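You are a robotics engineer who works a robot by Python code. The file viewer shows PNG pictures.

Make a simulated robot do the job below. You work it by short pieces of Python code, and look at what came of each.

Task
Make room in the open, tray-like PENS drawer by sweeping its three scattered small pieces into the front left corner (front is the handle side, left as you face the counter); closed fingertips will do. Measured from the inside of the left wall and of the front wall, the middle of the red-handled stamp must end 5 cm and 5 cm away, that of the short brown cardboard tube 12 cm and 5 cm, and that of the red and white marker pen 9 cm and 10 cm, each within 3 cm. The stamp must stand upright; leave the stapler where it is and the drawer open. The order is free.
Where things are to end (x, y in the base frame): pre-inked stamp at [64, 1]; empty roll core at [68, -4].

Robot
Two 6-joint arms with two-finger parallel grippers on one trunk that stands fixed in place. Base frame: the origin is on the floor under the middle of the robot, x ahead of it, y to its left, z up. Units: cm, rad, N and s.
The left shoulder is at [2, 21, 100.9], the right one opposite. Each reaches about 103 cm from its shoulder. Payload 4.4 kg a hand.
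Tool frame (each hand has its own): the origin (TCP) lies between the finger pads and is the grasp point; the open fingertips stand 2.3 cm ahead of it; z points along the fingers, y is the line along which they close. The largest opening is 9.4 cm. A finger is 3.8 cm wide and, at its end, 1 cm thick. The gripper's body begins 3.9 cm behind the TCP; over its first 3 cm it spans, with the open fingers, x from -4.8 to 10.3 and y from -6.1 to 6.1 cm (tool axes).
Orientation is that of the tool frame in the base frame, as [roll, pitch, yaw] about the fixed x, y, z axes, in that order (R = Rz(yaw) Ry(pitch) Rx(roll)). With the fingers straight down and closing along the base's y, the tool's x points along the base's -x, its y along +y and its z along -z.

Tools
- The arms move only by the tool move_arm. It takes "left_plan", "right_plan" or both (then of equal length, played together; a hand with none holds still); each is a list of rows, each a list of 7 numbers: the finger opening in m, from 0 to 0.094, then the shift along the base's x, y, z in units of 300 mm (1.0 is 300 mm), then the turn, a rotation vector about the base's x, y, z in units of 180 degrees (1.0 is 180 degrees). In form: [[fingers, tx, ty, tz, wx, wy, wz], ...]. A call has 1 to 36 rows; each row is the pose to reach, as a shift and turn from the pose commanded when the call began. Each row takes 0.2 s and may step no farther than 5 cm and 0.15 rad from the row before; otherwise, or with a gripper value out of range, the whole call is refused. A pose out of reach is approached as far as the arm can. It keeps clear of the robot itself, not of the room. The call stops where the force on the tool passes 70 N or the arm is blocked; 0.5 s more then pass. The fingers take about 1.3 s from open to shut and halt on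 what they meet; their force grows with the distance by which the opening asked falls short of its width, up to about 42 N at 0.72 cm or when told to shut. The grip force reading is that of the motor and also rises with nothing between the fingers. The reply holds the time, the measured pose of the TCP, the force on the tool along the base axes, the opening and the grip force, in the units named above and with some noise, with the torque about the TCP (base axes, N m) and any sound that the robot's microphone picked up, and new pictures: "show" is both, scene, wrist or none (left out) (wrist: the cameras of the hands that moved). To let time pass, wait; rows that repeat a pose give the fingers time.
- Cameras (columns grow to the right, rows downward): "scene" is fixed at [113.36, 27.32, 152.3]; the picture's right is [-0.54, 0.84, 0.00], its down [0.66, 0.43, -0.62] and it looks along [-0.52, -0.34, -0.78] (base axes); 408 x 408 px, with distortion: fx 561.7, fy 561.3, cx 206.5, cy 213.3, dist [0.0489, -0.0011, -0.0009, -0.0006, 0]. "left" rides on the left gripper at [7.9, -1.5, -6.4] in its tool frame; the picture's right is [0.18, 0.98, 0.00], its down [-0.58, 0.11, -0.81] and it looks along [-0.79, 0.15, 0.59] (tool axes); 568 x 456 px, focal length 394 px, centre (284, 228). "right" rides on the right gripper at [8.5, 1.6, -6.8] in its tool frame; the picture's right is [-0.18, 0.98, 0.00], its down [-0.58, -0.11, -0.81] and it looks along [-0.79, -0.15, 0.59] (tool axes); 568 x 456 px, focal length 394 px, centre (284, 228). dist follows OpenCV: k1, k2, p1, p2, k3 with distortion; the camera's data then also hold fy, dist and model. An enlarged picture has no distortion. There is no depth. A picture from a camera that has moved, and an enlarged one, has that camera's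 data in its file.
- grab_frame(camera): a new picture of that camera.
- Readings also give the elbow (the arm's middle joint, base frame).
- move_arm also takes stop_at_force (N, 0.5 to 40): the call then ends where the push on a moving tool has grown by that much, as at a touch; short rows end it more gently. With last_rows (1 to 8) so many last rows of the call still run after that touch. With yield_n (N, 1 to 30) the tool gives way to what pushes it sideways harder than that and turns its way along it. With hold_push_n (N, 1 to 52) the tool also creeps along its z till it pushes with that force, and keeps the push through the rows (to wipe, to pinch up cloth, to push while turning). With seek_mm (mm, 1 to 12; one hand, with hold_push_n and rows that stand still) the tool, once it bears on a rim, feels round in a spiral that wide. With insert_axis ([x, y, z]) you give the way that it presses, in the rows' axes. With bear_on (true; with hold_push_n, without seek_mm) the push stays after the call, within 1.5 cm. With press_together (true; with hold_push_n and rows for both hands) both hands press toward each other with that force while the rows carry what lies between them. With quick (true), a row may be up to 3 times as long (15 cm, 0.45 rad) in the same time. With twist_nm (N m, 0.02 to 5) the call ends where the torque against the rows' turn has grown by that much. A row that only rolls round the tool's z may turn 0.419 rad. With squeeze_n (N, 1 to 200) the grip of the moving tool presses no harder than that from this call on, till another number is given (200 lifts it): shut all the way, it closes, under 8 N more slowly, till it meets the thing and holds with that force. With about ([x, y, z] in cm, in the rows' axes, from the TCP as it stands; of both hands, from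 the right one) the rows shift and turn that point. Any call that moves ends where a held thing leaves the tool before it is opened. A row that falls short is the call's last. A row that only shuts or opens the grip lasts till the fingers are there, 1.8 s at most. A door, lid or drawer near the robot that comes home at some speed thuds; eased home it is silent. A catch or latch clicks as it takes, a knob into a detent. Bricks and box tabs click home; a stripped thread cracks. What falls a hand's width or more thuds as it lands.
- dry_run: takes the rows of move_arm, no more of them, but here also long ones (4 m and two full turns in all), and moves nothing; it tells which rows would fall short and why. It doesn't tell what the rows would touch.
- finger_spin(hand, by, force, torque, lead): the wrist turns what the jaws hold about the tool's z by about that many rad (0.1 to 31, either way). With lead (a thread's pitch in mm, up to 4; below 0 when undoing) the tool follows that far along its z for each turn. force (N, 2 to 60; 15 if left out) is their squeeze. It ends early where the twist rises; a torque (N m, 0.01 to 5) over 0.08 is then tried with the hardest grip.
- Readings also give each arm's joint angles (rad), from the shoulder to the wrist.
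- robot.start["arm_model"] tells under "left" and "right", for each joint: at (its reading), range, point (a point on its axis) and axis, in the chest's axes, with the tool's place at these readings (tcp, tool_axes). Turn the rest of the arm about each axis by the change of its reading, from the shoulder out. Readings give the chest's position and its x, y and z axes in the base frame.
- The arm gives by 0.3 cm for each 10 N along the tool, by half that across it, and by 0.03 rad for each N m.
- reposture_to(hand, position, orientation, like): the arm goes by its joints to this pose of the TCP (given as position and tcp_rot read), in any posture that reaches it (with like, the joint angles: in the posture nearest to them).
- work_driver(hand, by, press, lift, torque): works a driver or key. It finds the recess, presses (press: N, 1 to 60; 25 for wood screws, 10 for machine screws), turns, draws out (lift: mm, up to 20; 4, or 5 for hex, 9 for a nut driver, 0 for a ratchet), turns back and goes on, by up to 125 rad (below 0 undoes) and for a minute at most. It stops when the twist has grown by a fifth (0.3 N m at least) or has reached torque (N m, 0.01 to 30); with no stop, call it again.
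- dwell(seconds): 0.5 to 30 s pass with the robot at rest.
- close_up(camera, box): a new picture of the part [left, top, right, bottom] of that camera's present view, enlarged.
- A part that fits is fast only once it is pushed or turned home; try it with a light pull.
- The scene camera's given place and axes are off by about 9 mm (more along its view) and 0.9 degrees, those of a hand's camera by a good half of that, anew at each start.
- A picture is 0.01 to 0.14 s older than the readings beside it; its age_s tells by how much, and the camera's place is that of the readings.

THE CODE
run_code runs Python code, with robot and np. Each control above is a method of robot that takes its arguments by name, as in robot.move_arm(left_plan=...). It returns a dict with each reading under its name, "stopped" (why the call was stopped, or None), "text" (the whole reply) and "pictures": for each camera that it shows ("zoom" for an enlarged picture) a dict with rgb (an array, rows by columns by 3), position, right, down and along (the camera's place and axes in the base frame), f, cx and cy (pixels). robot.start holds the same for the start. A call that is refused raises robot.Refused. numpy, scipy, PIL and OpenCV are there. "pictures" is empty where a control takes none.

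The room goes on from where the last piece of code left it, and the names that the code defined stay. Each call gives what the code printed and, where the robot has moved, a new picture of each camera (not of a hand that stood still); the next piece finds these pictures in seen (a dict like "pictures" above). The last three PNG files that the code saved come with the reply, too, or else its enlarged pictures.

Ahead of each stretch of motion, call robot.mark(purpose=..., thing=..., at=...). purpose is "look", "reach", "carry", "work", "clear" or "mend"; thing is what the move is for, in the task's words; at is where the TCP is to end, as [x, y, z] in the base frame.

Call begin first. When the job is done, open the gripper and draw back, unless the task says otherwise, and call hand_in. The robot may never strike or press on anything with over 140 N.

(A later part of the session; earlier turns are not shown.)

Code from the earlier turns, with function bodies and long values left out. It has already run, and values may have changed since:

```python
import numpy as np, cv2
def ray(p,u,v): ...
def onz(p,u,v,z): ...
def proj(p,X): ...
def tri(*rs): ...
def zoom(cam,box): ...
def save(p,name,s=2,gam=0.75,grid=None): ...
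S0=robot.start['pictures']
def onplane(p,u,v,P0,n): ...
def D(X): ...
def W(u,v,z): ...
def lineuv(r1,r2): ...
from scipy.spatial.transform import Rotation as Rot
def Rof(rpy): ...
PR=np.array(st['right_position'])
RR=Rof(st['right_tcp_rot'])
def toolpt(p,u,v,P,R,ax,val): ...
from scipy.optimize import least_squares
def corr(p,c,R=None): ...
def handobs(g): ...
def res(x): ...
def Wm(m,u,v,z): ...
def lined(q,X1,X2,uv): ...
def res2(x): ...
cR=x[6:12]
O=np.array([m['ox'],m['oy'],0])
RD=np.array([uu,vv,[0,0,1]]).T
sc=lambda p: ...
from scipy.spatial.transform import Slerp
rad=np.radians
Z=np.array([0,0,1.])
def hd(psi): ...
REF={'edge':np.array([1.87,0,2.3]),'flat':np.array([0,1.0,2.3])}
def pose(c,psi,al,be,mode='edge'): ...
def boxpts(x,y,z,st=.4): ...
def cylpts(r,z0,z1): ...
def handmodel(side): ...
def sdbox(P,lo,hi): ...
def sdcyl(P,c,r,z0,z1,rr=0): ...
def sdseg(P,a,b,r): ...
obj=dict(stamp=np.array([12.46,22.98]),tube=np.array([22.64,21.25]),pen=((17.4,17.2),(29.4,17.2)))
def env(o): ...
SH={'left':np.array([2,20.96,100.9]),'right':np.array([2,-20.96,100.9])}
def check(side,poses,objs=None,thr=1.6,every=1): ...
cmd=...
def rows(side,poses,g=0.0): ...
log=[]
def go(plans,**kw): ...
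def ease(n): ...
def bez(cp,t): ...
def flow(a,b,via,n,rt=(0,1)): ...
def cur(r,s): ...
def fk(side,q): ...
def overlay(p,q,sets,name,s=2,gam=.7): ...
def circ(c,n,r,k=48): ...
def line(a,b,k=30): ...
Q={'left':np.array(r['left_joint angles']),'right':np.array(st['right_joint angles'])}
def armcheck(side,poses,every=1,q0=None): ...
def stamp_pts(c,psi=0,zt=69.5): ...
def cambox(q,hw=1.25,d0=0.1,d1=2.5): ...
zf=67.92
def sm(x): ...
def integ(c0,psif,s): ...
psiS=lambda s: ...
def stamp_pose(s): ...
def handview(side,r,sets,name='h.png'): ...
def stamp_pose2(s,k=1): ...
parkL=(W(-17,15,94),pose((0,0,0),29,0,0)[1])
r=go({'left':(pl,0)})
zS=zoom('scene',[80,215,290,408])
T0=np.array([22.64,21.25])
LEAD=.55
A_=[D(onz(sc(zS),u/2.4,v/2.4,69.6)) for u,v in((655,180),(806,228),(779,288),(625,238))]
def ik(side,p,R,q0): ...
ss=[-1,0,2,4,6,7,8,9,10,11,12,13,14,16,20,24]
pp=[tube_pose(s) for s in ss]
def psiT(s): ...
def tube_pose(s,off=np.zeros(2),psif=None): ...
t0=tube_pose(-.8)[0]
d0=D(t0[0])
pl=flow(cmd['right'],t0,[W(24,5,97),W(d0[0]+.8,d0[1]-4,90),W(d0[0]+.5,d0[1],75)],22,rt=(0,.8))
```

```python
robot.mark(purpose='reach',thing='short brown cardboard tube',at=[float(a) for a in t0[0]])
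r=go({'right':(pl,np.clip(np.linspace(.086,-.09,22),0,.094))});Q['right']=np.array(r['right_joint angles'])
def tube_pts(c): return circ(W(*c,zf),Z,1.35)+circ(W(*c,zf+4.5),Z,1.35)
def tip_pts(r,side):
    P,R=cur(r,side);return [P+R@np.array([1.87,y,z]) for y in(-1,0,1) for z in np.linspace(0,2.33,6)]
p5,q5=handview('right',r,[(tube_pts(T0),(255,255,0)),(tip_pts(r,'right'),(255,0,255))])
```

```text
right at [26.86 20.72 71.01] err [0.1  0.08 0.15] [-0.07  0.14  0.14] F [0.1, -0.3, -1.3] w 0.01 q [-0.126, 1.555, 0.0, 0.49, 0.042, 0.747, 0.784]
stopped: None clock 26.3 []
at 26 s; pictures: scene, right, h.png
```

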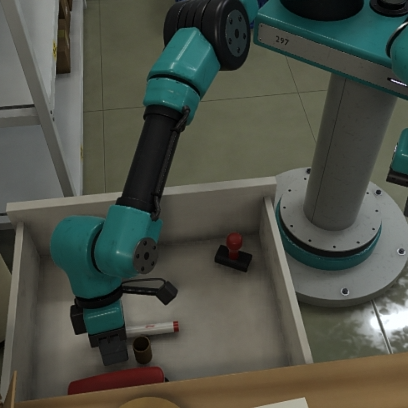

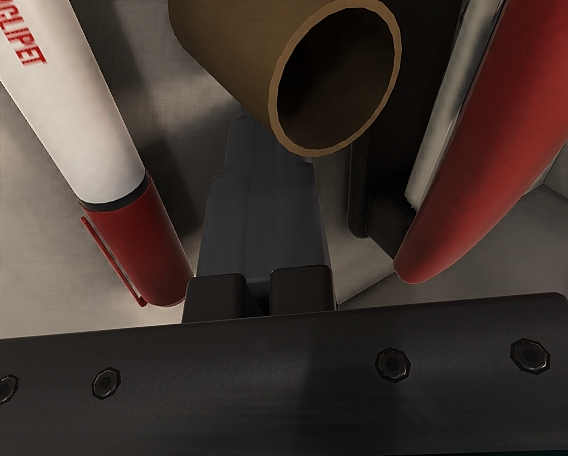

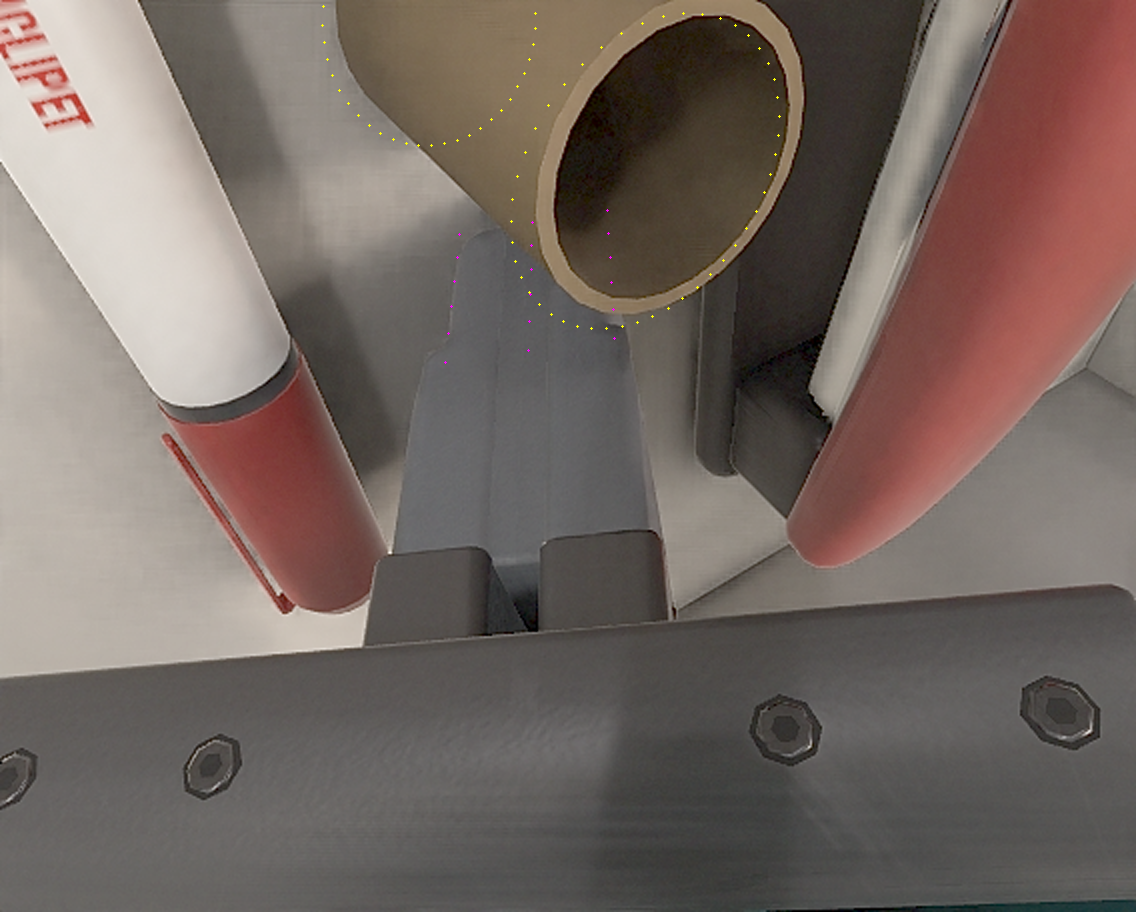

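```python
def fit_tube(p,pts,side='right'):
    P,R=cur(log[-1],side);Pc,Rc=cmd[side]
    # camera in the tool frame from the start calibration, carried by the commanded pose
    q0=corr(S0[side],cR,RR);q=dict(f=p['f'],cx=p['cx'],cy=p['cy'],position=Pc+Rc@RR.T@(q0['position']-PR))
    for k in('right','down','along'): q[k]=Rc@RR.T@q0[k]
    def f(x): return np.r_[[(np.linalg.norm(((onz(q,u/2,v/2,x[2])-O)@RD)[:2]-x[:2])-1.35)/.03 for u,v in pts],(x[2]-zf-4.5)/.2]
    s=least_squares(f,[*D(onz(q,*np.mean(pts,0)/2,zf+4.5))]);c=s.x
    e=(Pc+Rc@REF['edge']-O)@RD;y=RD.T@Rc[:,1];y[2]=0;y/=np.linalg.norm(y);h=np.cross(Z,y)
    print('tube',c,'res',np.abs(s.fun).max().round(1),'right of the middle %.2f ahead %.2f'%((c-e)@y,(c-e)@h));return c
fit_tube(p5,[(537,200),(553,120),(610,42),(772,12),(803,100),(775,205),(700,285),(630,314),(565,287)])
zT=zoom('scene',[85,300,190,405]);overlay(zT,sc(zT),[(tube_pts(T0),(255,255,0)),(tip_pts(r,'right'),(255,0,255))],'a.png',gam=.55)
```

```text
tube [22.51 21.39 72.34] res 0.9 right of the middle 0.16 ahead 2.31
at 26 s; pictures: a.png
```

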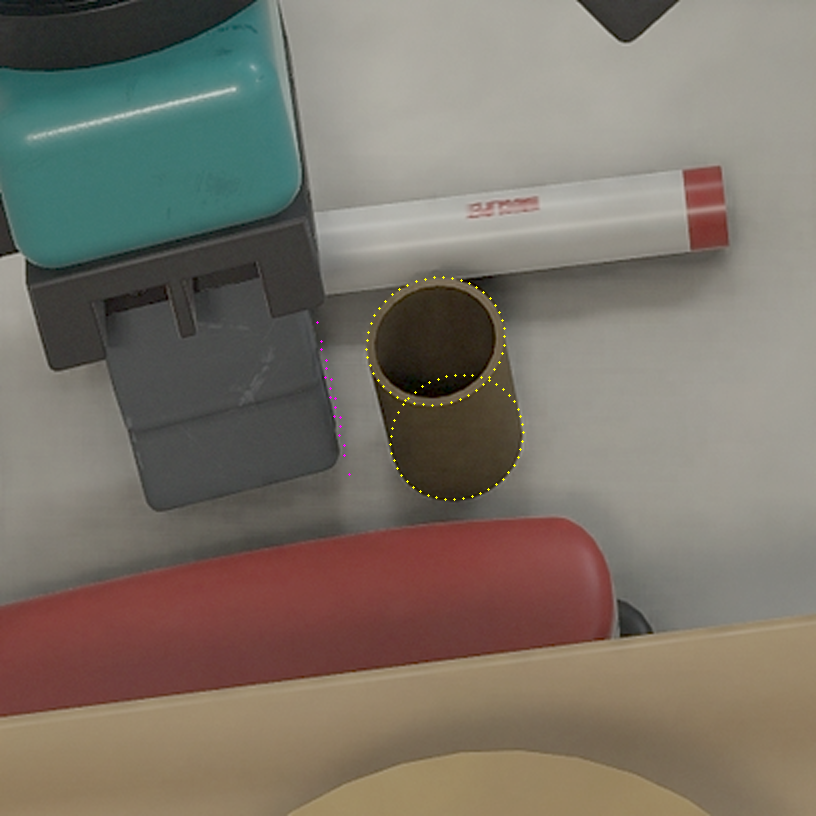

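```python
off=np.array([0,.25])
ss=np.r_[-.65,-.35,-.05,.25,.6,np.arange(1.0,5.9,.45),5.85,6.05,6.2]
pp=[tube_pose(s,off*sm((s+.8)/.7)) for s in ss]
robot.mark(purpose='work',thing='short brown cardboard tube',at=[float(a) for a in tube_pose(23.5)[0][0]])
r=go({'right':([p[0] for p in pp],0)},stop_at_force=5);Q['right']=np.array(r['right_joint angles'])
print(pp[-1][1])
p5,q5=handview('right',r,[(tube_pts(pp[-1][1]['tube']),(255,255,0)),(tip_pts(r,'right'),(255,0,255))])
zT=zoom('scene',[120,295,225,400]);overlay(zT,sc(zT),[(tube_pts(pp[-1][1]['tube']),(255,255,0)),(tip_pts(r,'right'),(255,0,255))],'a.png',gam=.55)
```

```text
right at [19.96 20.82 70.91] err [-0.05  0.05 -0.02] [ 0.25 -0.03 -0.01] F [0.3, -0.5, 0.6] w 0.01 q [-0.183, 1.51, 0.0, 0.621, 0.098, 0.801, 0.586]
stopped: None clock 30.6 []
{'tube': array([16.51, 20.6 ])}
at 31 s; pictures: scene, right, h.png, a.png
```

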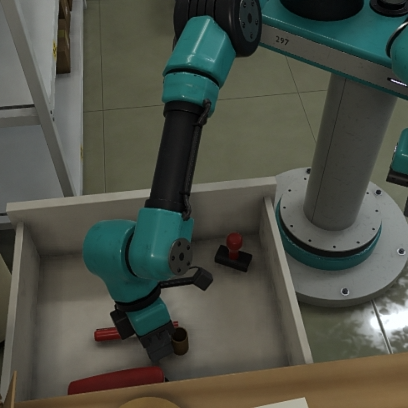

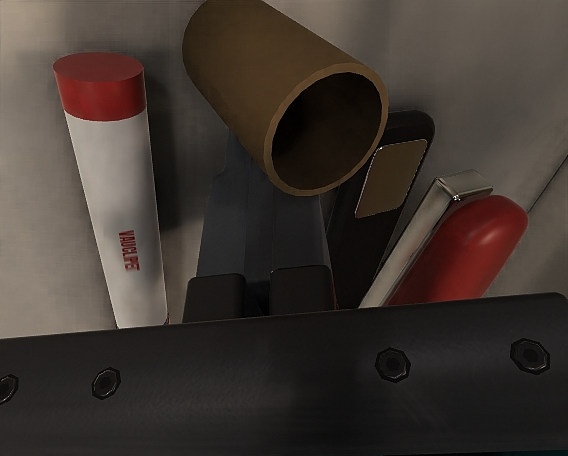

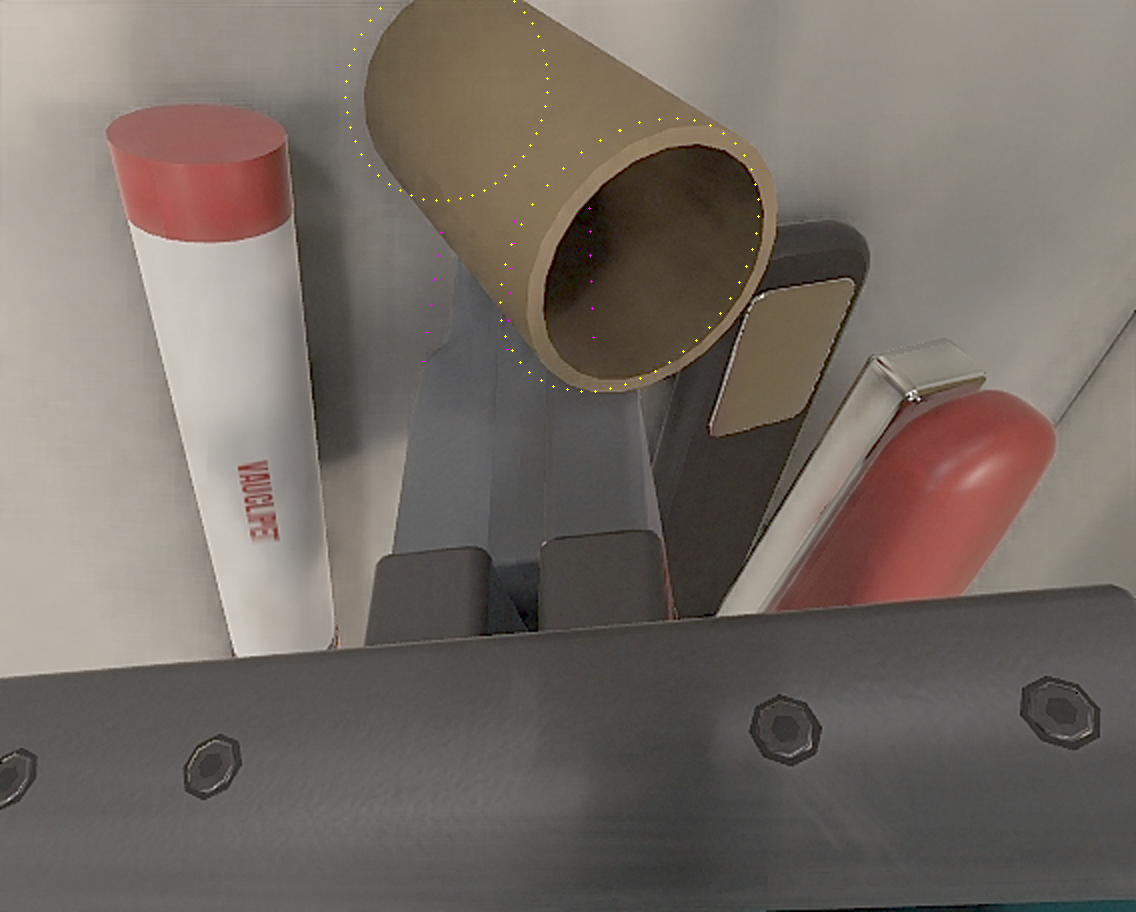

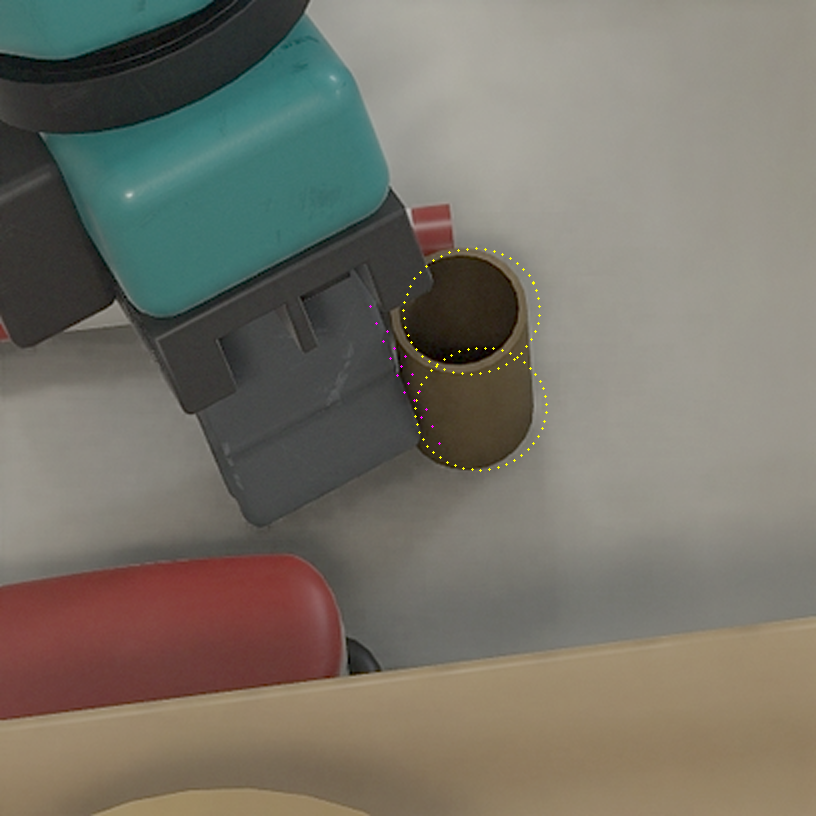

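```python
c=fit_tube(p5,[(527,300),(545,230),(610,158),(700,126),(760,160),(778,215),(755,290),(685,367),(610,393),(550,368)])
ss=np.r_[6.4,6.7,np.arange(7.1,12.2,.45),12.35,12.6]
pp=[tube_pose(s,off) for s in ss]
check('right',[p[0] for p in pp],[p[1] for p in pp],every=2);print(tube_pose(24,off)[1])
```

```text
tube [16.62 20.68 72.37] res 0.8 right of the middle 0.03 ahead 1.27
0 [19.83 20.85 70.93] reach 82.6 tip/floor 0.41; tip/tube 0.03; tip/pen 1.59; fing/tube 0.11; fing/pen 1.28
2 [19.12 20.94 70.93] reach 83.0 tip/floor 0.41; tip/stapler 1.55; tip/tube 0.03; tip/pen 1.54; fing/tube 0.11; fing/pen 1.26
4 [18.21 20.95 70.93] reach 83.5 tip/floor 0.41; tip/stapler 1.49; tip/tube 0.03; tip/pen 1.44; fing/tube 0.11; fing/pen 1.16
6 [17.32 20.8  70.94] reach 83.7 tip/floor 0.41; tip/tube 0.03; tip/pen 1.45; fing/tube 0.11; fing/pen 1.15
8 [16.41 20.57 70.94] reach 83.9 tip/floor 0.41; tip/tube 0.03; fing/tube 0.11; fing/pen 1.35
10 [15.44 20.37 70.93] reach 84.2 tip/floor 0.40; tip/tube 0.03; fing/tube 0.12
12 [14.46 20.06 70.92] reach 84.3 tip/floor 0.40; tip/tube 0.03; fing/tube 0.12
14 [13.68 19.7  70.91] reach 84.3 tip/floor 0.40; tip/tube 0.03; fing/tube 0.12
15 [13.43 19.56 70.91] reach 84.2 tip/floor 0.40; tip/tube 0.03; fing/tube 0.12
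{'tube': array([12.11,  5.4 ])}
at 31 s; pictures: none, as the robot has not moved
```

```python
def psiT(s): return float(np.interp(s,[0,3.7,5.7,8.2,10.9,16,17.5],[83,83,73,54,43,-2,-11]))
ss=np.r_[6.4,6.7,np.arange(7.1,13.1,.45),13.3,13.5]
pp=[tube_pose(s,off) for s in ss]
reach=[np.linalg.norm(p[0][0]-17.7*p[0][1][:,2]-SH['right']) for p in pp];print(max(reach),tube_pose(24.3,off)[1])
assert max(reach)<84.0
r=go({'right':([p[0] for p in pp],0)},stop_at_force=5);Q['right']=np.array(r['right_joint angles'])
print(pp[-1][1])
p5,q5=handview('right',r,[(tube_pts(pp[-1][1]['tube']),(255,255,0))])
```

```text
83.76599008980205 {'tube': array([11.85,  5.41])}
right at [12.59 19.26 70.91] err [0.15 0.18 0.01] [0.2  0.15 0.13] F [-0.3, -0.2, -0.3] w 0.01 q [-0.297, 1.595, 0.0, 0.511, -0.148, 1.213, 0.026]
stopped: None clock 34.6 []
{'tube': array([11.07, 15.98])}
at 35 s; pictures: scene, right, h.png
```

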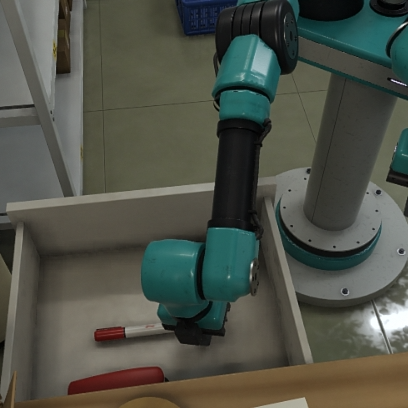

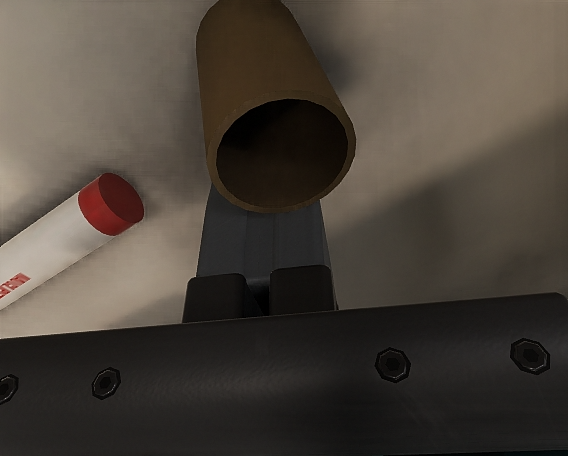

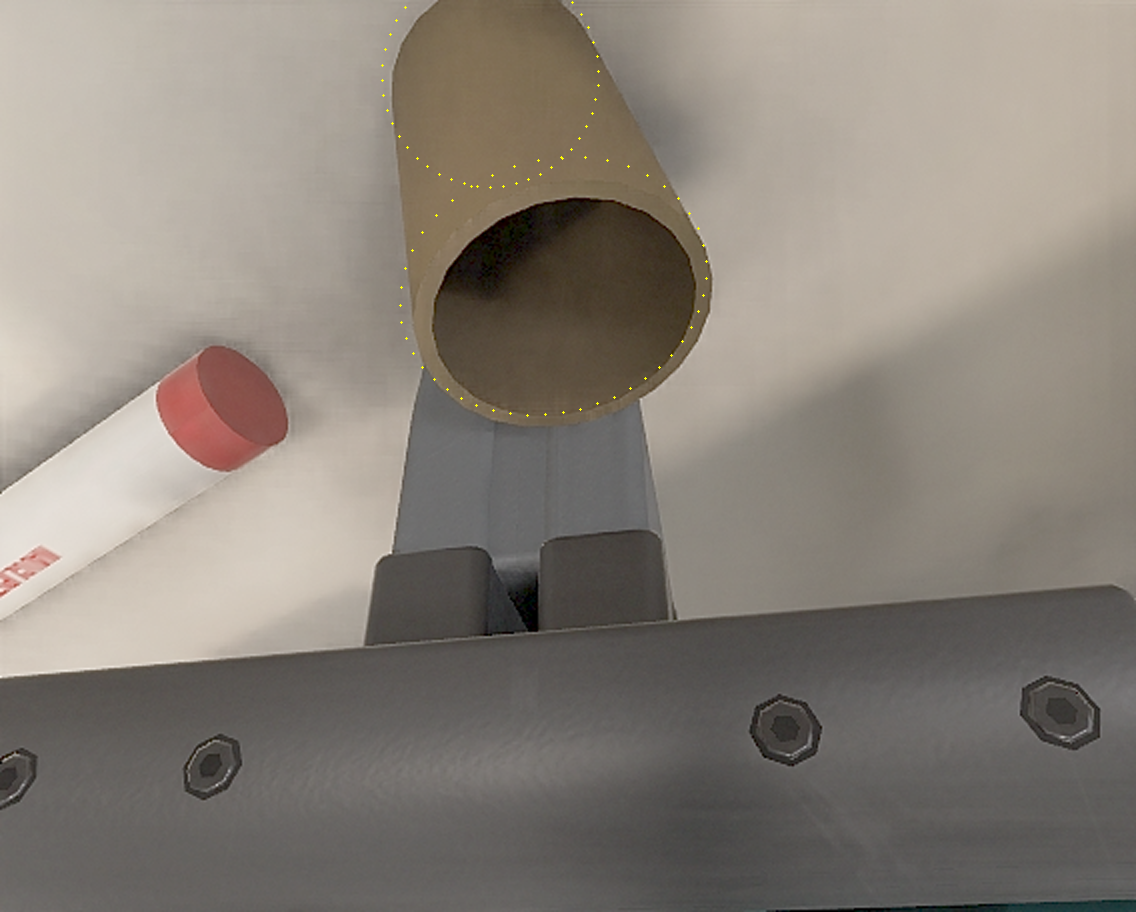

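```python
c=fit_tube(p5,[(414,322),(430,260),(500,200),(590,181),(680,213),(713,285),(690,360),(620,413),(545,427),(460,402)])
def psiT(s): return float(np.interp(s,[0,3.7,5.7,8.2,10.9,16,17.7,21,24],[83,83,73,54,43,-2,-15,-15,-6]))
def tube_pose(s,off=np.zeros(2),psif=None):
    psif=psif or psiT
    G=integ(T0+LEAD*hd(83)[:2],psif,s)+off;psi=psif(s);h=hd(psi)[:2];c=G-LEAD*h
    al=np.interp(s,[-.8,0,12,16,20,24],[1,2.5,2.5,5,9,17]);be=np.interp(s,[0,8.5,17],[-31,-27,0])
    z=zf+.40+3.77*np.sin(rad(al))+abs(np.sin(rad(be)))
    return pose((*(c-1.4*h),z),psi,al,be),dict(tube=c if s>0 else T0)
ss=np.r_[13.7,14.0,np.arange(14.4,23.3,.48),23.4,23.7,23.95,24.1]
pp=[tube_pose(s,off) for s in ss];print(len(ss),pp[-1][1])
check('right',[p[0] for p in pp],[p[1] for p in pp],every=3);armcheck('right',[p[0] for p in pp],6)
```

```text
tube [11.02 16.12 72.41] res 0.7 right of the middle 0.09 ahead 1.28
25 {'tube': array([12.08,  5.66])}
0 [12.44 18.91 70.88] reach 83.5 tip/floor 0.37; tip/tube 0.03; fing/tube 0.15
3 [11.35 18.04 70.86] reach 82.8 tip/floor 0.37; tip/tube 0.03; fing/tube 0.18
6 [10.29 16.71 70.82] reach 81.1 tip/floor 0.37; tip/tube 0.03; fing/tube 0.21
9 [ 9.72 15.22 70.83] reach 79.5 tip/floor 0.37; tip/tube 0.03; fing/tube 0.26
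12 [10.07 13.88 70.87] reach 78.7 tip/floor 0.37; tip/tube 0.03; fing/tube 0.31
15 [10.42 12.56 70.92] reach 78.2 tip/floor 0.37; tip/tube 0.03; fing/tube 0.38
18 [10.97 11.31 70.99] reach 78.0 tip/floor 0.37; tip/tube 0.03; fing/tube 0.48
21 [11.47 10.15 71.05] reach 78.0 tip/floor 0.37; tip/tube 0.03; fing/tube 0.57; body/knob 1.60; cam/front 1.07
24 [11.68  9.5  71.08] reach 77.9 tip/floor 0.37; tip/tube 0.03; fing/tube 0.61; body/knob 1.37; cam/front 0.67
0 q [-0.3   1.58  0.    0.55 -0.17  1.19  0.01] e 0.00 zmin 83.4 {'front': 10.7, 'left': 8.6, 'right': 21.7, 'counter': 7.6}
6 q [-0.35  1.48  0.    0.86 -0.38  1.06 -0.18] e 0.00 zmin 84.0 {'front': 11.8, 'left': 5.6, 'right': 26.7, 'counter': 9.3}
12 q [-0.35  1.41  0.    1.06 -0.49  0.99 -0.25] e 0.00 zmin 83.6 {'front': 11.2, 'left': 5.0, 'right': 28.0, 'counter': 12.4}
18 q [-0.34  1.39  0.    1.11 -0.52  1.05 -0.19] e 0.00 zmin 83.4 {'front': 10.6, 'left': 4.7, 'right': 27.2, 'counter': 13.3}
24 q [-0.32  1.38  0.    1.12 -0.51  1.11 -0.11] e 0.00 zmin 83.3 {'front': 10.1, 'left': 4.6, 'right': 26.2, 'counter': 13.9}
at 35 s; pictures: none, as the robot has not moved
```

```python
robot.mark(purpose='work',thing='short brown cardboard tube',at=[float(a) for a in pp[-1][0][0]])
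r=go({'right':([p[0] for p in pp],0)},stop_at_force=5);Q['right']=np.array(r['right_joint angles'])
p5,q5=handview('right',r,[(tube_pts(pp[-1][1]['tube']),(255,255,0))])
```

```text
right at [11.59  9.38 70.98] err [-0.15 -0.01 -0.1 ] [0.17 0.11 0.13] F [0.6, 0.8, 0.4] w 0.01 q [-0.325, 1.381, 0.0, 1.119, -0.503, 1.108, -0.108]
stopped: None clock 40.2 []
at 40 s; pictures: scene, right, h.png
```

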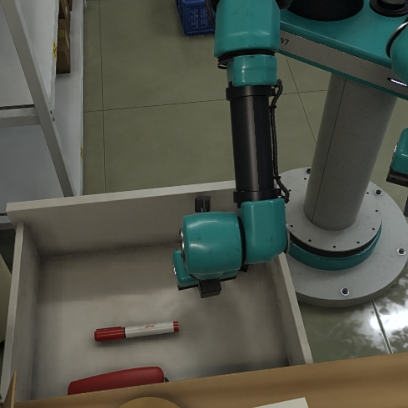

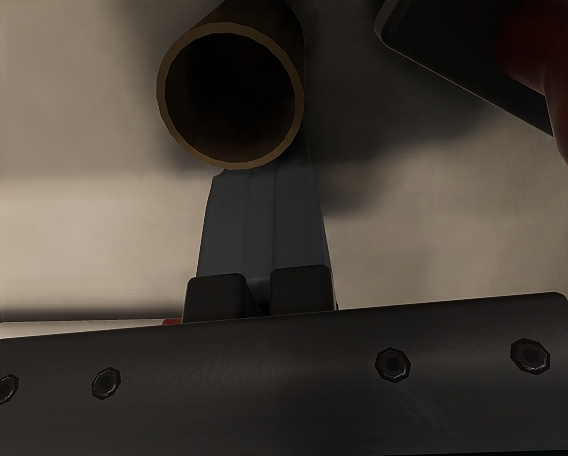

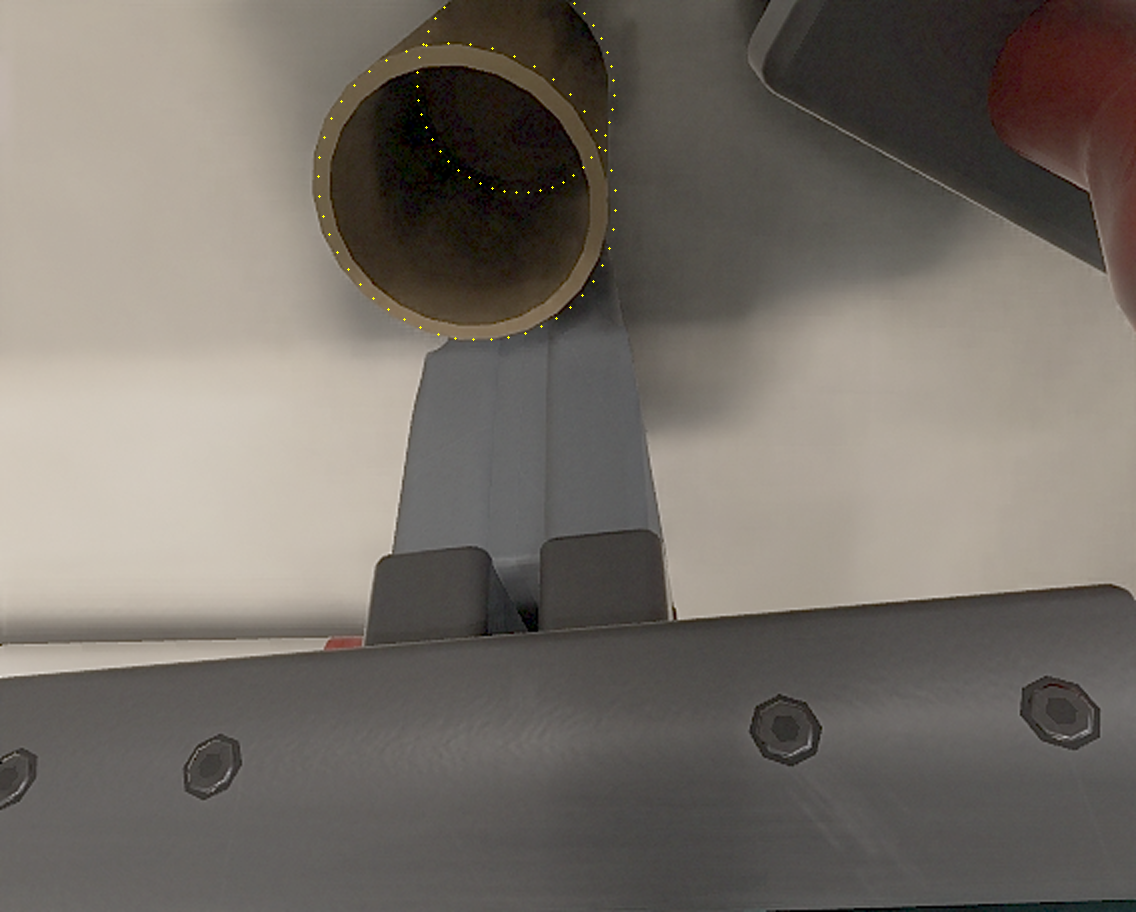

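```python
c=fit_tube(p5,[(313,180),(340,95),(400,52),(455,44),(540,75),(595,145),(607,215),(565,310),(480,339),(380,302)]);obj['tube']=c[:2]
zT=zoom('scene',[85,280,190,385]);save(zT,'a.png')
PV=17.2
def pen_pose(u,be,v=PV):
    # low front corner of the flat face 0.35 over the floor; the pen's axis stays at the same spot of the face
    _,R=pose((0,0,0),90,0,be,'flat');Rd=RD.T@R
    low=Rd@np.array([1.87,1,2.33]);ax=Rd@np.array([1.0,1,1.95])
    p=np.array([u-ax[0],v-ax[1],zf+.33-low[2]])
    return O+RD@p,R
g0_=pen_pose(31.1,-24);d0=D(g0_[0]);a=cmd['right'];sl=Slerp([0,1],Rot.from_matrix([a[1],g0_[1]]))
pl=[(bez([a[0],W(11.5,15,73),W(24,12,75),W(d0[0]+2.5,d0[1]-2,75.5),W(d0[0]+.6,d0[1],73),g0_[0]],t),sl(sm((t-.08)/.72)).as_matrix()) for t in ease(18)]
check('right',pl,thr=2);armcheck('right',pl,4)
print(max(np.linalg.norm(p[0]-q[0]) for p,q in zip(pl,pl[1:])),max(Rot.from_matrix(p[1]@q[1].T).magnitude() for p,q in zip(pl,pl[1:])))
print(robot.dry_run(right_plan=rows('right',pl))['text'])
```

```text
tube [12.14  5.75 72.42] res 1.1 right of the middle -0.07 ahead 1.32
0 [11.68  9.74 71.16] reach 78.1 tip/floor 0.46; tip/tube 0.18; fing/tube 0.76; body/knob 1.59; cam/front 0.92
1 [11.79 10.35 71.41] reach 78.6 tip/floor 0.70; tip/tube 0.76; fing/tube 1.36; cam/front 1.57
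2 [12.25 11.13 71.79] reach 79.5 tip/floor 1.08; tip/tube 1.49
3 [13.3  11.89 72.27] reach 80.3 tip/floor 1.58
4 [15.07 12.52 72.81] reach 81.0 
5 [17.54 13.03 73.35] reach 81.3 
6 [20.51 13.46 73.82] reach 81.5 
7 [23.64 13.91 74.15] reach 81.7 
8 [26.59 14.43 74.29] reach 81.9 cam/front 1.83
9 [29.04 15.02 74.2 ] reach 82.2 cam/front 1.85
10 [30.81 15.64 73.91] reach 82.6 tip/pen 1.97
11 [31.87 16.22 73.46] reach 83.1 tip/pen 1.71
12 [32.35 16.69 72.91] reach 83.6 tip/pen 1.51
13 [32.44 17.02 72.35] reach 84.0 tip/floor 1.53; tip/pen 1.25
14 [32.34 17.21 71.85] reach 84.2 tip/floor 1.03; tip/pen 0.99; fing/pen 1.90
15 [32.21 17.3  71.46] reach 84.3 tip/floor 0.64; tip/pen 0.81; fing/pen 1.50
16 [32.13 17.32 71.22] reach 84.3 tip/floor 0.40; tip/pen 0.74; fing/pen 1.27
17 [32.1  17.32 71.14] reach 84.3 tip/floor 0.32; tip/pen 0.70; fing/pen 1.19
0 q [-0.33  1.38  0.    1.11 -0.5   1.12 -0.11] e 0.00 zmin 83.4 {'front': 10.3, 'left': 4.7, 'right': 26.2, 'counter': 13.7}
4 q [-0.3   1.43  0.    0.9  -0.47  1.2  -0.2 ] e 0.00 zmin 85.0 {'front': 12.1, 'left': 7.4, 'right': 23.2, 'counter': 11.1}
8 q [-0.16  1.4   0.    0.8  -0.35  0.9  -0.39] e 0.00 zmin 87.3 {'front': 10.5, 'left': 18.2, 'right': 13.6, 'counter': 14.6}
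12 q [-0.08  1.5   0.    0.53 -0.13  0.81 -0.59] e 0.00 zmin 84.1 {'front': 6.8, 'left': 22.0, 'right': 7.6, 'counter': 14.8}
16 q [-0.08  1.57  0.    0.4  -0.12  0.86 -0.6 ] e 0.00 zmin 82.4 {'front': 5.6, 'left': 20.6, 'right': 6.6, 'counter': 13.7}
17 q [-0.08  1.58  0.    0.4  -0.12  0.85 -0.6 ] e 0.00 zmin 82.3 {'front': 5.5, 'left': 20.6, 'right': 6.5, 'counter': 13.7}
3.1838988170194606 0.12409986721499582
every row is in reach
at 40 s; pictures: scene, a.png
```

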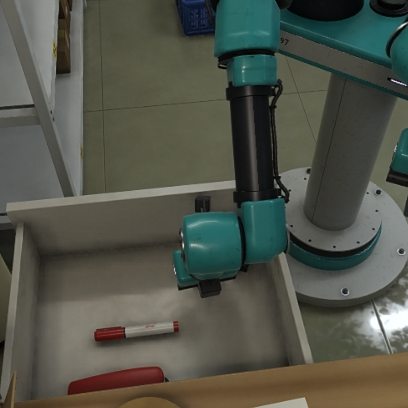

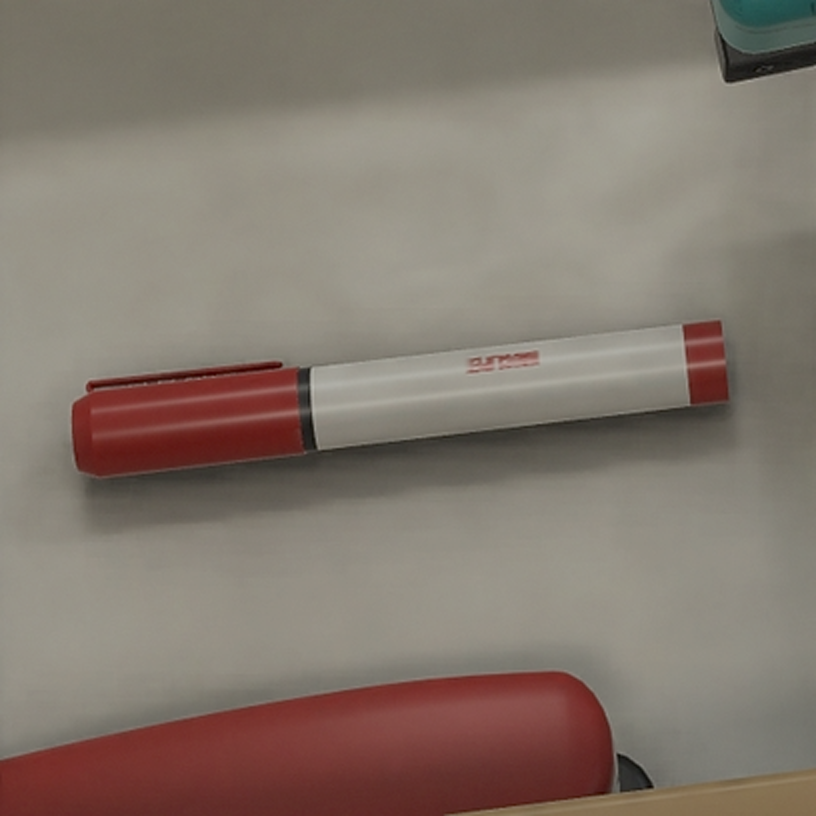

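```python
print(D(onz(sc(zT),73/2,436/2,zf+1)),D(onz(sc(zT),726/2,361/2,zf+.95)))
PV=17.3
def pen_pose(u,be,al=0,v=None):
    v=PV if v is None else v
    _,R=pose((0,0,0),90,al,be,'flat');Rd=RD.T@R
    low=Rd@np.array([1.87,1,2.33]);ax=Rd@np.array([1.0,1,1.95])
    return O+RD@np.array([u-ax[0],v-ax[1],zf+.33-low[2]]),R
g0_=pen_pose(31.1,-25,-2.5);d0=D(g0_[0]);sl=Slerp([0,1],Rot.from_matrix([a[1],g0_[1]]))
pl=[(bez([a[0],W(11.5,15,73),W(24,13,75),W(d0[0]+2.5,d0[1]-2,75.5),W(d0[0]+.6,d0[1],73),g0_[0]],t),sl(sm((t-.08)/.72)).as_matrix()) for t in ease(18)]
check('right',pl,thr=1.5,every=2)
robot.mark(purpose='reach',thing='red and white marker pen',at=[float(a) for a in g0_[0]])
r=go({'right':(pl,0)});Q['right']=np.array(r['right_joint angles'])
zT=zoom('scene',[60,280,190,385]);save(zT,'a.png',gam=.6)
```

```text
[30.24 17.27 68.92] [16.68 17.32 68.87]
0 [11.68  9.74 71.16] reach 78.1 tip/floor 0.46; tip/tube 0.18; fing/tube 0.76; cam/front 0.92
2 [12.25 11.17 71.79] reach 79.5 tip/floor 1.08
4 [15.07 12.72 72.81] reach 81.1 
6 [20.49 13.8  73.82] reach 81.6 
8 [26.54 14.76 74.29] reach 81.7 
10 [30.74 15.84 73.92] reach 82.1 
12 [32.27 16.77 72.93] reach 83.0 tip/pen 1.47
14 [32.25 17.26 71.88] reach 83.5 tip/floor 1.01; tip/pen 0.99
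16 [32.04 17.36 71.27] reach 83.6 tip/floor 0.40; tip/pen 0.74; fing/pen 1.18
17 [32.01 17.36 71.19] reach 83.6 tip/floor 0.32; tip/pen 0.70; fing/pen 1.11
right at [31.89 17.56 71.05] err [ 0.07  0.22 -0.14] [-0.16  0.11 -0.14] F [-0.1, 0.1, -0.6] w 0.01 q [-0.091, 1.524, 0.0, 0.539, -0.18, 0.738, -0.55]
stopped: None clock 44.1 []
at 44 s; pictures: scene, right, a.png
```

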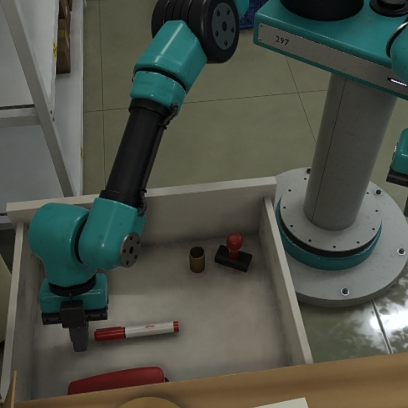

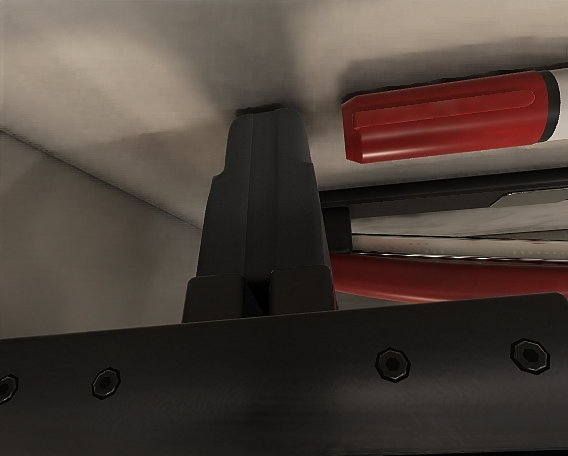

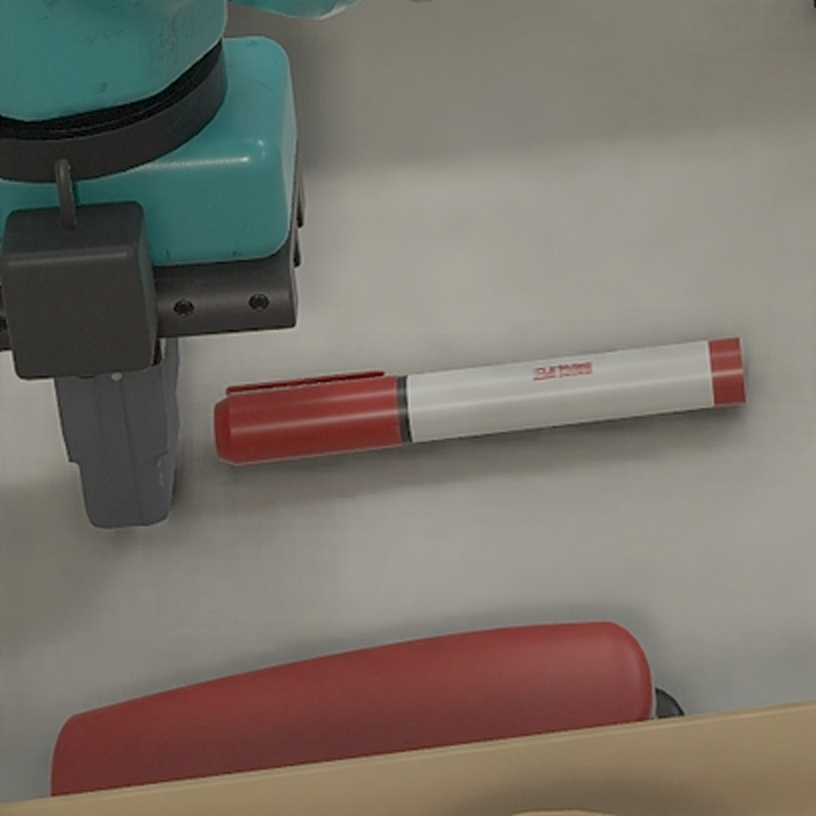

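```python
def pen_ax(u,v=None):
    p,R=pen_pose(u,np.interp(u,[16,29],[-10,-25]),np.interp(u,[28.5,31.1],[0,-2.5]),v);return p+[0,0,.06],R
us=np.r_[30.9,30.6,30.3,30.0,29.6,np.arange(29.15,23.9,-.48),23.95,23.65,23.5]
pp=[pen_ax(u) for u in us];print(len(pp),max(np.linalg.norm(p[0]-17.7*p[1][:,2]-SH['right']) for p in pp))
robot.mark(purpose='work',thing='red and white marker pen',at=[float(a) for a in pen_ax(15.8)[0]])
r=go({'right':(pp,0)},stop_at_force=5);Q['right']=np.array(r['right_joint angles'])
zT=zoom('scene',[100,265,230,385]);save(zT,'a.png',gam=.6)
```

```text
19 83.50018968988147
right at [24.52 17.59 71.15] err [-0.02 -0.04  0.03] [-0.   -0.03 -0.07] F [0.2, 0.1, 0.3] w 0.01 q [-0.169, 1.435, 0.0, 0.815, -0.274, 0.686, -0.377]
stopped: None clock 48.4 []
at 48 s; pictures: scene, right, a.png
```

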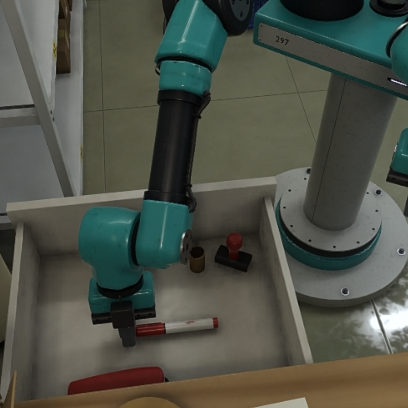

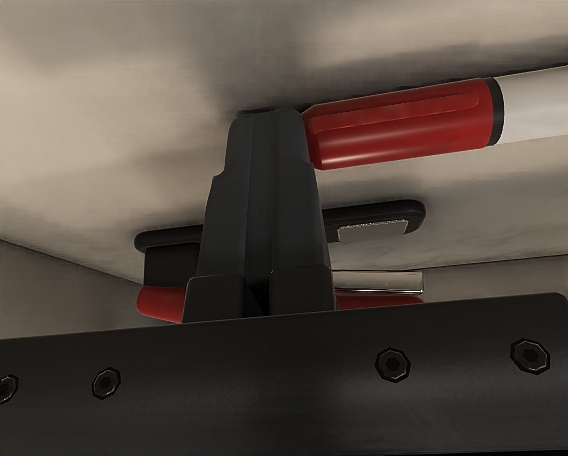

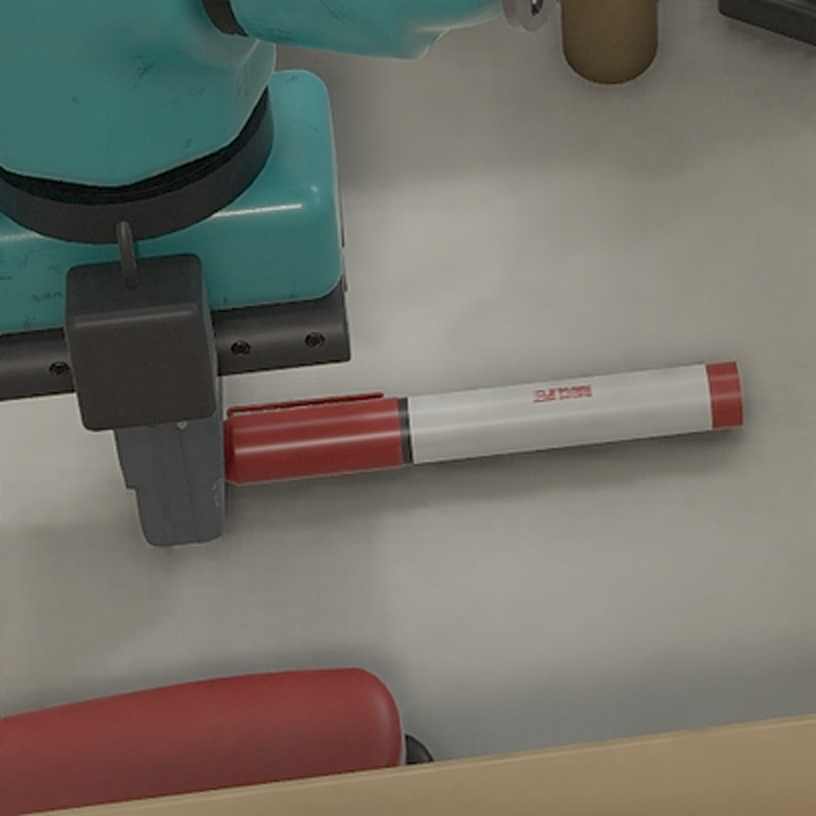

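```python
print(D(onz(sc(zT),222/2,451/2,zf+1)),D(onz(sc(zT),740/2,393/2,zf+.95)))
us=np.r_[23.3,23.0,np.arange(22.55,16.3,-.48),16.0,15.85]
pp=[pen_ax(u) for u in us]
obj['pen']=((3.2,17.3),(14.8,17.3));check('right',pp[-1:],thr=3)
r=go({'right':(pp,0)},stop_at_force=5);Q['right']=np.array(r['right_joint angles'])
zT=zoom('scene',[150,235,300,385]);save(zT,'a.png',gam=.6)
```

```text
[23.67 17.39 68.92] [10.22 17.49 68.87]
0 [16.85 17.95 70.93] reach 80.3 tip/floor 0.38; tip/pen 0.05; fing/floor 2.38; fing/pen 0.76
right at [16.79 17.98 70.84] err [-0.01  0.07 -0.09] [ 0.07 -0.12 -0.12] F [0.1, 1.0, 0.2] w 0.01 q [-0.265, 1.421, 0.0, 0.937, -0.391, 0.75, -0.171]
stopped: None clock 52.4 []
at 52 s; pictures: scene, right, a.png
```

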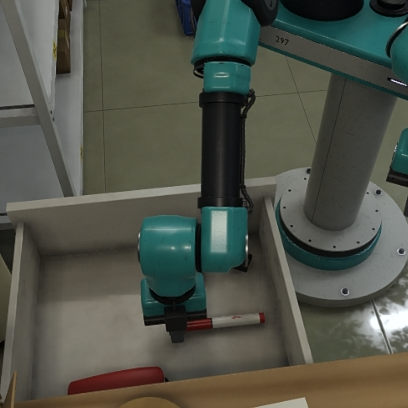

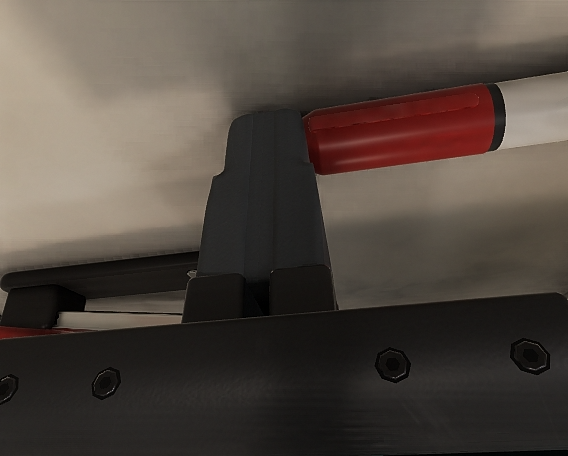

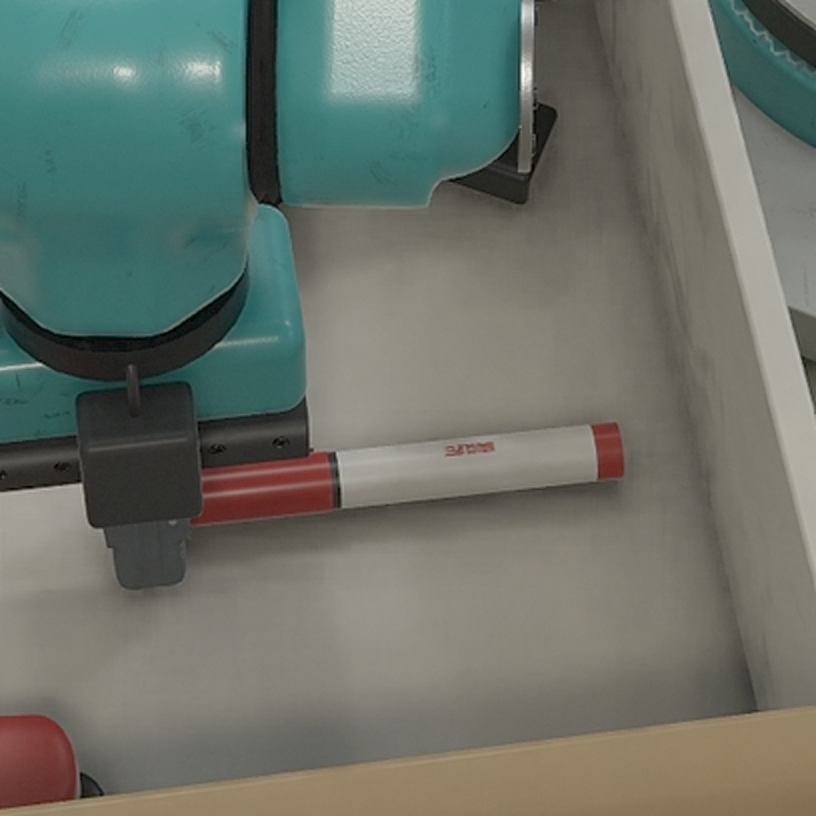

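```python
e1=D(onz(sc(zT),623/2,450/2,zf+.95));e2=D(onz(sc(zT),337/2,480/2,zf+.95));print(e1,e2)
ax_=(e2-e1)/np.linalg.norm(e2-e1);pc=e1+ax_*6.75;print(pc)
obj['pen']=(tuple((pc-5.8*ax_)[:2]),tuple((pc+5.8*ax_)[:2]))
def pen_side(v):
    al=np.interp(v,[11.2,16,19],[14,4,0]);u=pc[0]+.15
    return pose((u,v,zf+.36+2*np.sin(rad(al))),0,al,0,'flat')
h0=pen_side(pc[1]+1.8);d0=D(h0[0]);a=cmd['right'];sl=Slerp([0,1],Rot.from_matrix([a[1],h0[1]]))
n=17;tt=ease(n);rr=np.cumsum(np.r_[.1,.45,.85,np.ones(n-7),.9,.65,.35,.1]);rr/=rr[-1]
pl=[(bez([a[0],W(20,18,72.5),W(15,19,76),W(d0[0],d0[1]+.8,74.5),h0[0]],t),sl(min(k,1)).as_matrix()) for t,k in zip(tt,rr)]
check('right',pl,thr=1.6);armcheck('right',pl,4)
print(max(Rot.from_matrix(p[1]@q[1].T).magnitude() for p,q in zip(pl,pl[1:])))
vs=[18,16,14,12,11.2];check('right',[pen_side(v) for v in vs],[dict(pen=((3.4,v-1),(15,v-1))) for v in vs],thr=2.5);armcheck('right',[pen_side(v) for v in vs],2)
```

```text
[ 2.51 17.62 68.87] [11.21 17.47 68.87]
[ 9.26 17.5  68.87]
0 [16.97 17.95 70.99] reach 80.4 tip/floor 0.45; tip/pen -0.06; fing/pen 0.80
1 [17.26 17.96 71.19] reach 80.6 tip/floor 0.64; tip/pen 0.27; fing/pen 1.11
2 [17.57 18.   71.51] reach 80.9 tip/floor 0.98; tip/pen 0.63; fing/pen 1.58
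3 [17.74 18.09 71.96] reach 81.2 tip/floor 1.44; tip/pen 0.96
4 [17.62 18.24 72.51] reach 81.5 tip/pen 1.17
5 [17.15 18.46 73.09] reach 81.7 tip/pen 1.33
6 [16.33 18.75 73.61] reach 81.7 tip/pen 1.49
7 [15.24 19.1  73.98] reach 81.8 
8 [13.98 19.48 74.14] reach 81.8 
9 [12.71 19.84 74.05] reach 81.9 
10 [11.56 20.14 73.7 ] reach 82.0 
11 [10.64 20.35 73.14] reach 82.1 tip/pen 1.31
12 [10.   20.45 72.47] reach 82.3 tip/pen 1.03
13 [ 9.62 20.46 71.77] reach 82.4 tip/floor 1.49; tip/pen 0.86
14 [ 9.46 20.4  71.16] reach 82.4 tip/floor 0.89; tip/pen 0.85; fing/pen 1.47
15 [ 9.41 20.33 70.73] reach 82.5 tip/floor 0.48; tip/pen 0.82; fing/pen 1.15
16 [ 9.41 20.3  70.58] reach 82.5 tip/floor 0.33; tip/pen 0.78; fing/pen 1.00
0 q [-0.26  1.42  0.    0.93 -0.39  0.76 -0.19] e 0.00 zmin 84.0 {'front': 10.1, 'left': 8.3, 'right': 20.6, 'counter': 12.0}
4 q [-0.27  1.44  0.    0.83 -0.33  0.88 -0.63] e 0.00 zmin 85.5 {'front': 11.5, 'left': 10.4, 'right': 20.1, 'counter': 11.2}
8 q [-0.32  1.45  0.    0.79 -0.33  0.98 -1.06] e 0.00 zmin 87.3 {'front': 13.8, 'left': 9.9, 'right': 24.0, 'counter': 10.3}
12 q [-0.37  1.51  0.    0.76 -0.36  1.02 -1.46] e 0.00 zmin 85.7 {'front': 13.3, 'left': 7.3, 'right': 27.6, 'counter': 8.3}
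16 q [-0.37  1.54  0.    0.75 -0.38  1.02 -1.67] e 0.00 zmin 83.9 {'front': 11.9, 'left': 5.2, 'right': 28.0, 'counter': 7.5}
0.1177904868165271
0 [ 9.41 19.05 70.6 ] reach 81.7 tip/floor 0.33; tip/pen 0.02; fing/floor 2.35; fing/pen 0.62
1 [ 9.41 17.16 70.64] reach 80.7 tip/floor 0.33; tip/pen 0.03; fing/floor 2.33; fing/pen 0.76
2 [ 9.41 15.32 70.7 ] reach 80.2 tip/floor 0.33; tip/pen 0.05; fing/floor 2.29; fing/pen 0.96
3 [ 9.41 13.47 70.74] reach 79.7 tip/floor 0.33; tip/pen 0.01; fing/floor 2.24; fing/pen 1.16
4 [ 9.41 12.73 70.75] reach 79.4 tip/floor 0.33; tip/pen 0.00; fing/floor 2.22; fing/pen 1.23; body/knob 2.46
0 q [-0.37  1.51  0.    0.82 -0.4   1.   -1.65] e 0.00 zmin 83.9 {'front': 12.0, 'left': 5.2, 'right': 28.0, 'counter': 8.5}
2 q [-0.36  1.45  0.    0.95 -0.43  1.05 -1.62] e 0.00 zmin 83.8 {'front': 11.7, 'left': 5.1, 'right': 28.0, 'counter': 10.4}
4 q [-0.36  1.43  0.    1.   -0.44  1.12 -1.6 ] e 0.00 zmin 83.5 {'front': 11.2, 'left': 4.8, 'right': 27.9, 'counter': 11.3}
at 52 s; pictures: none, as the robot has not moved
```

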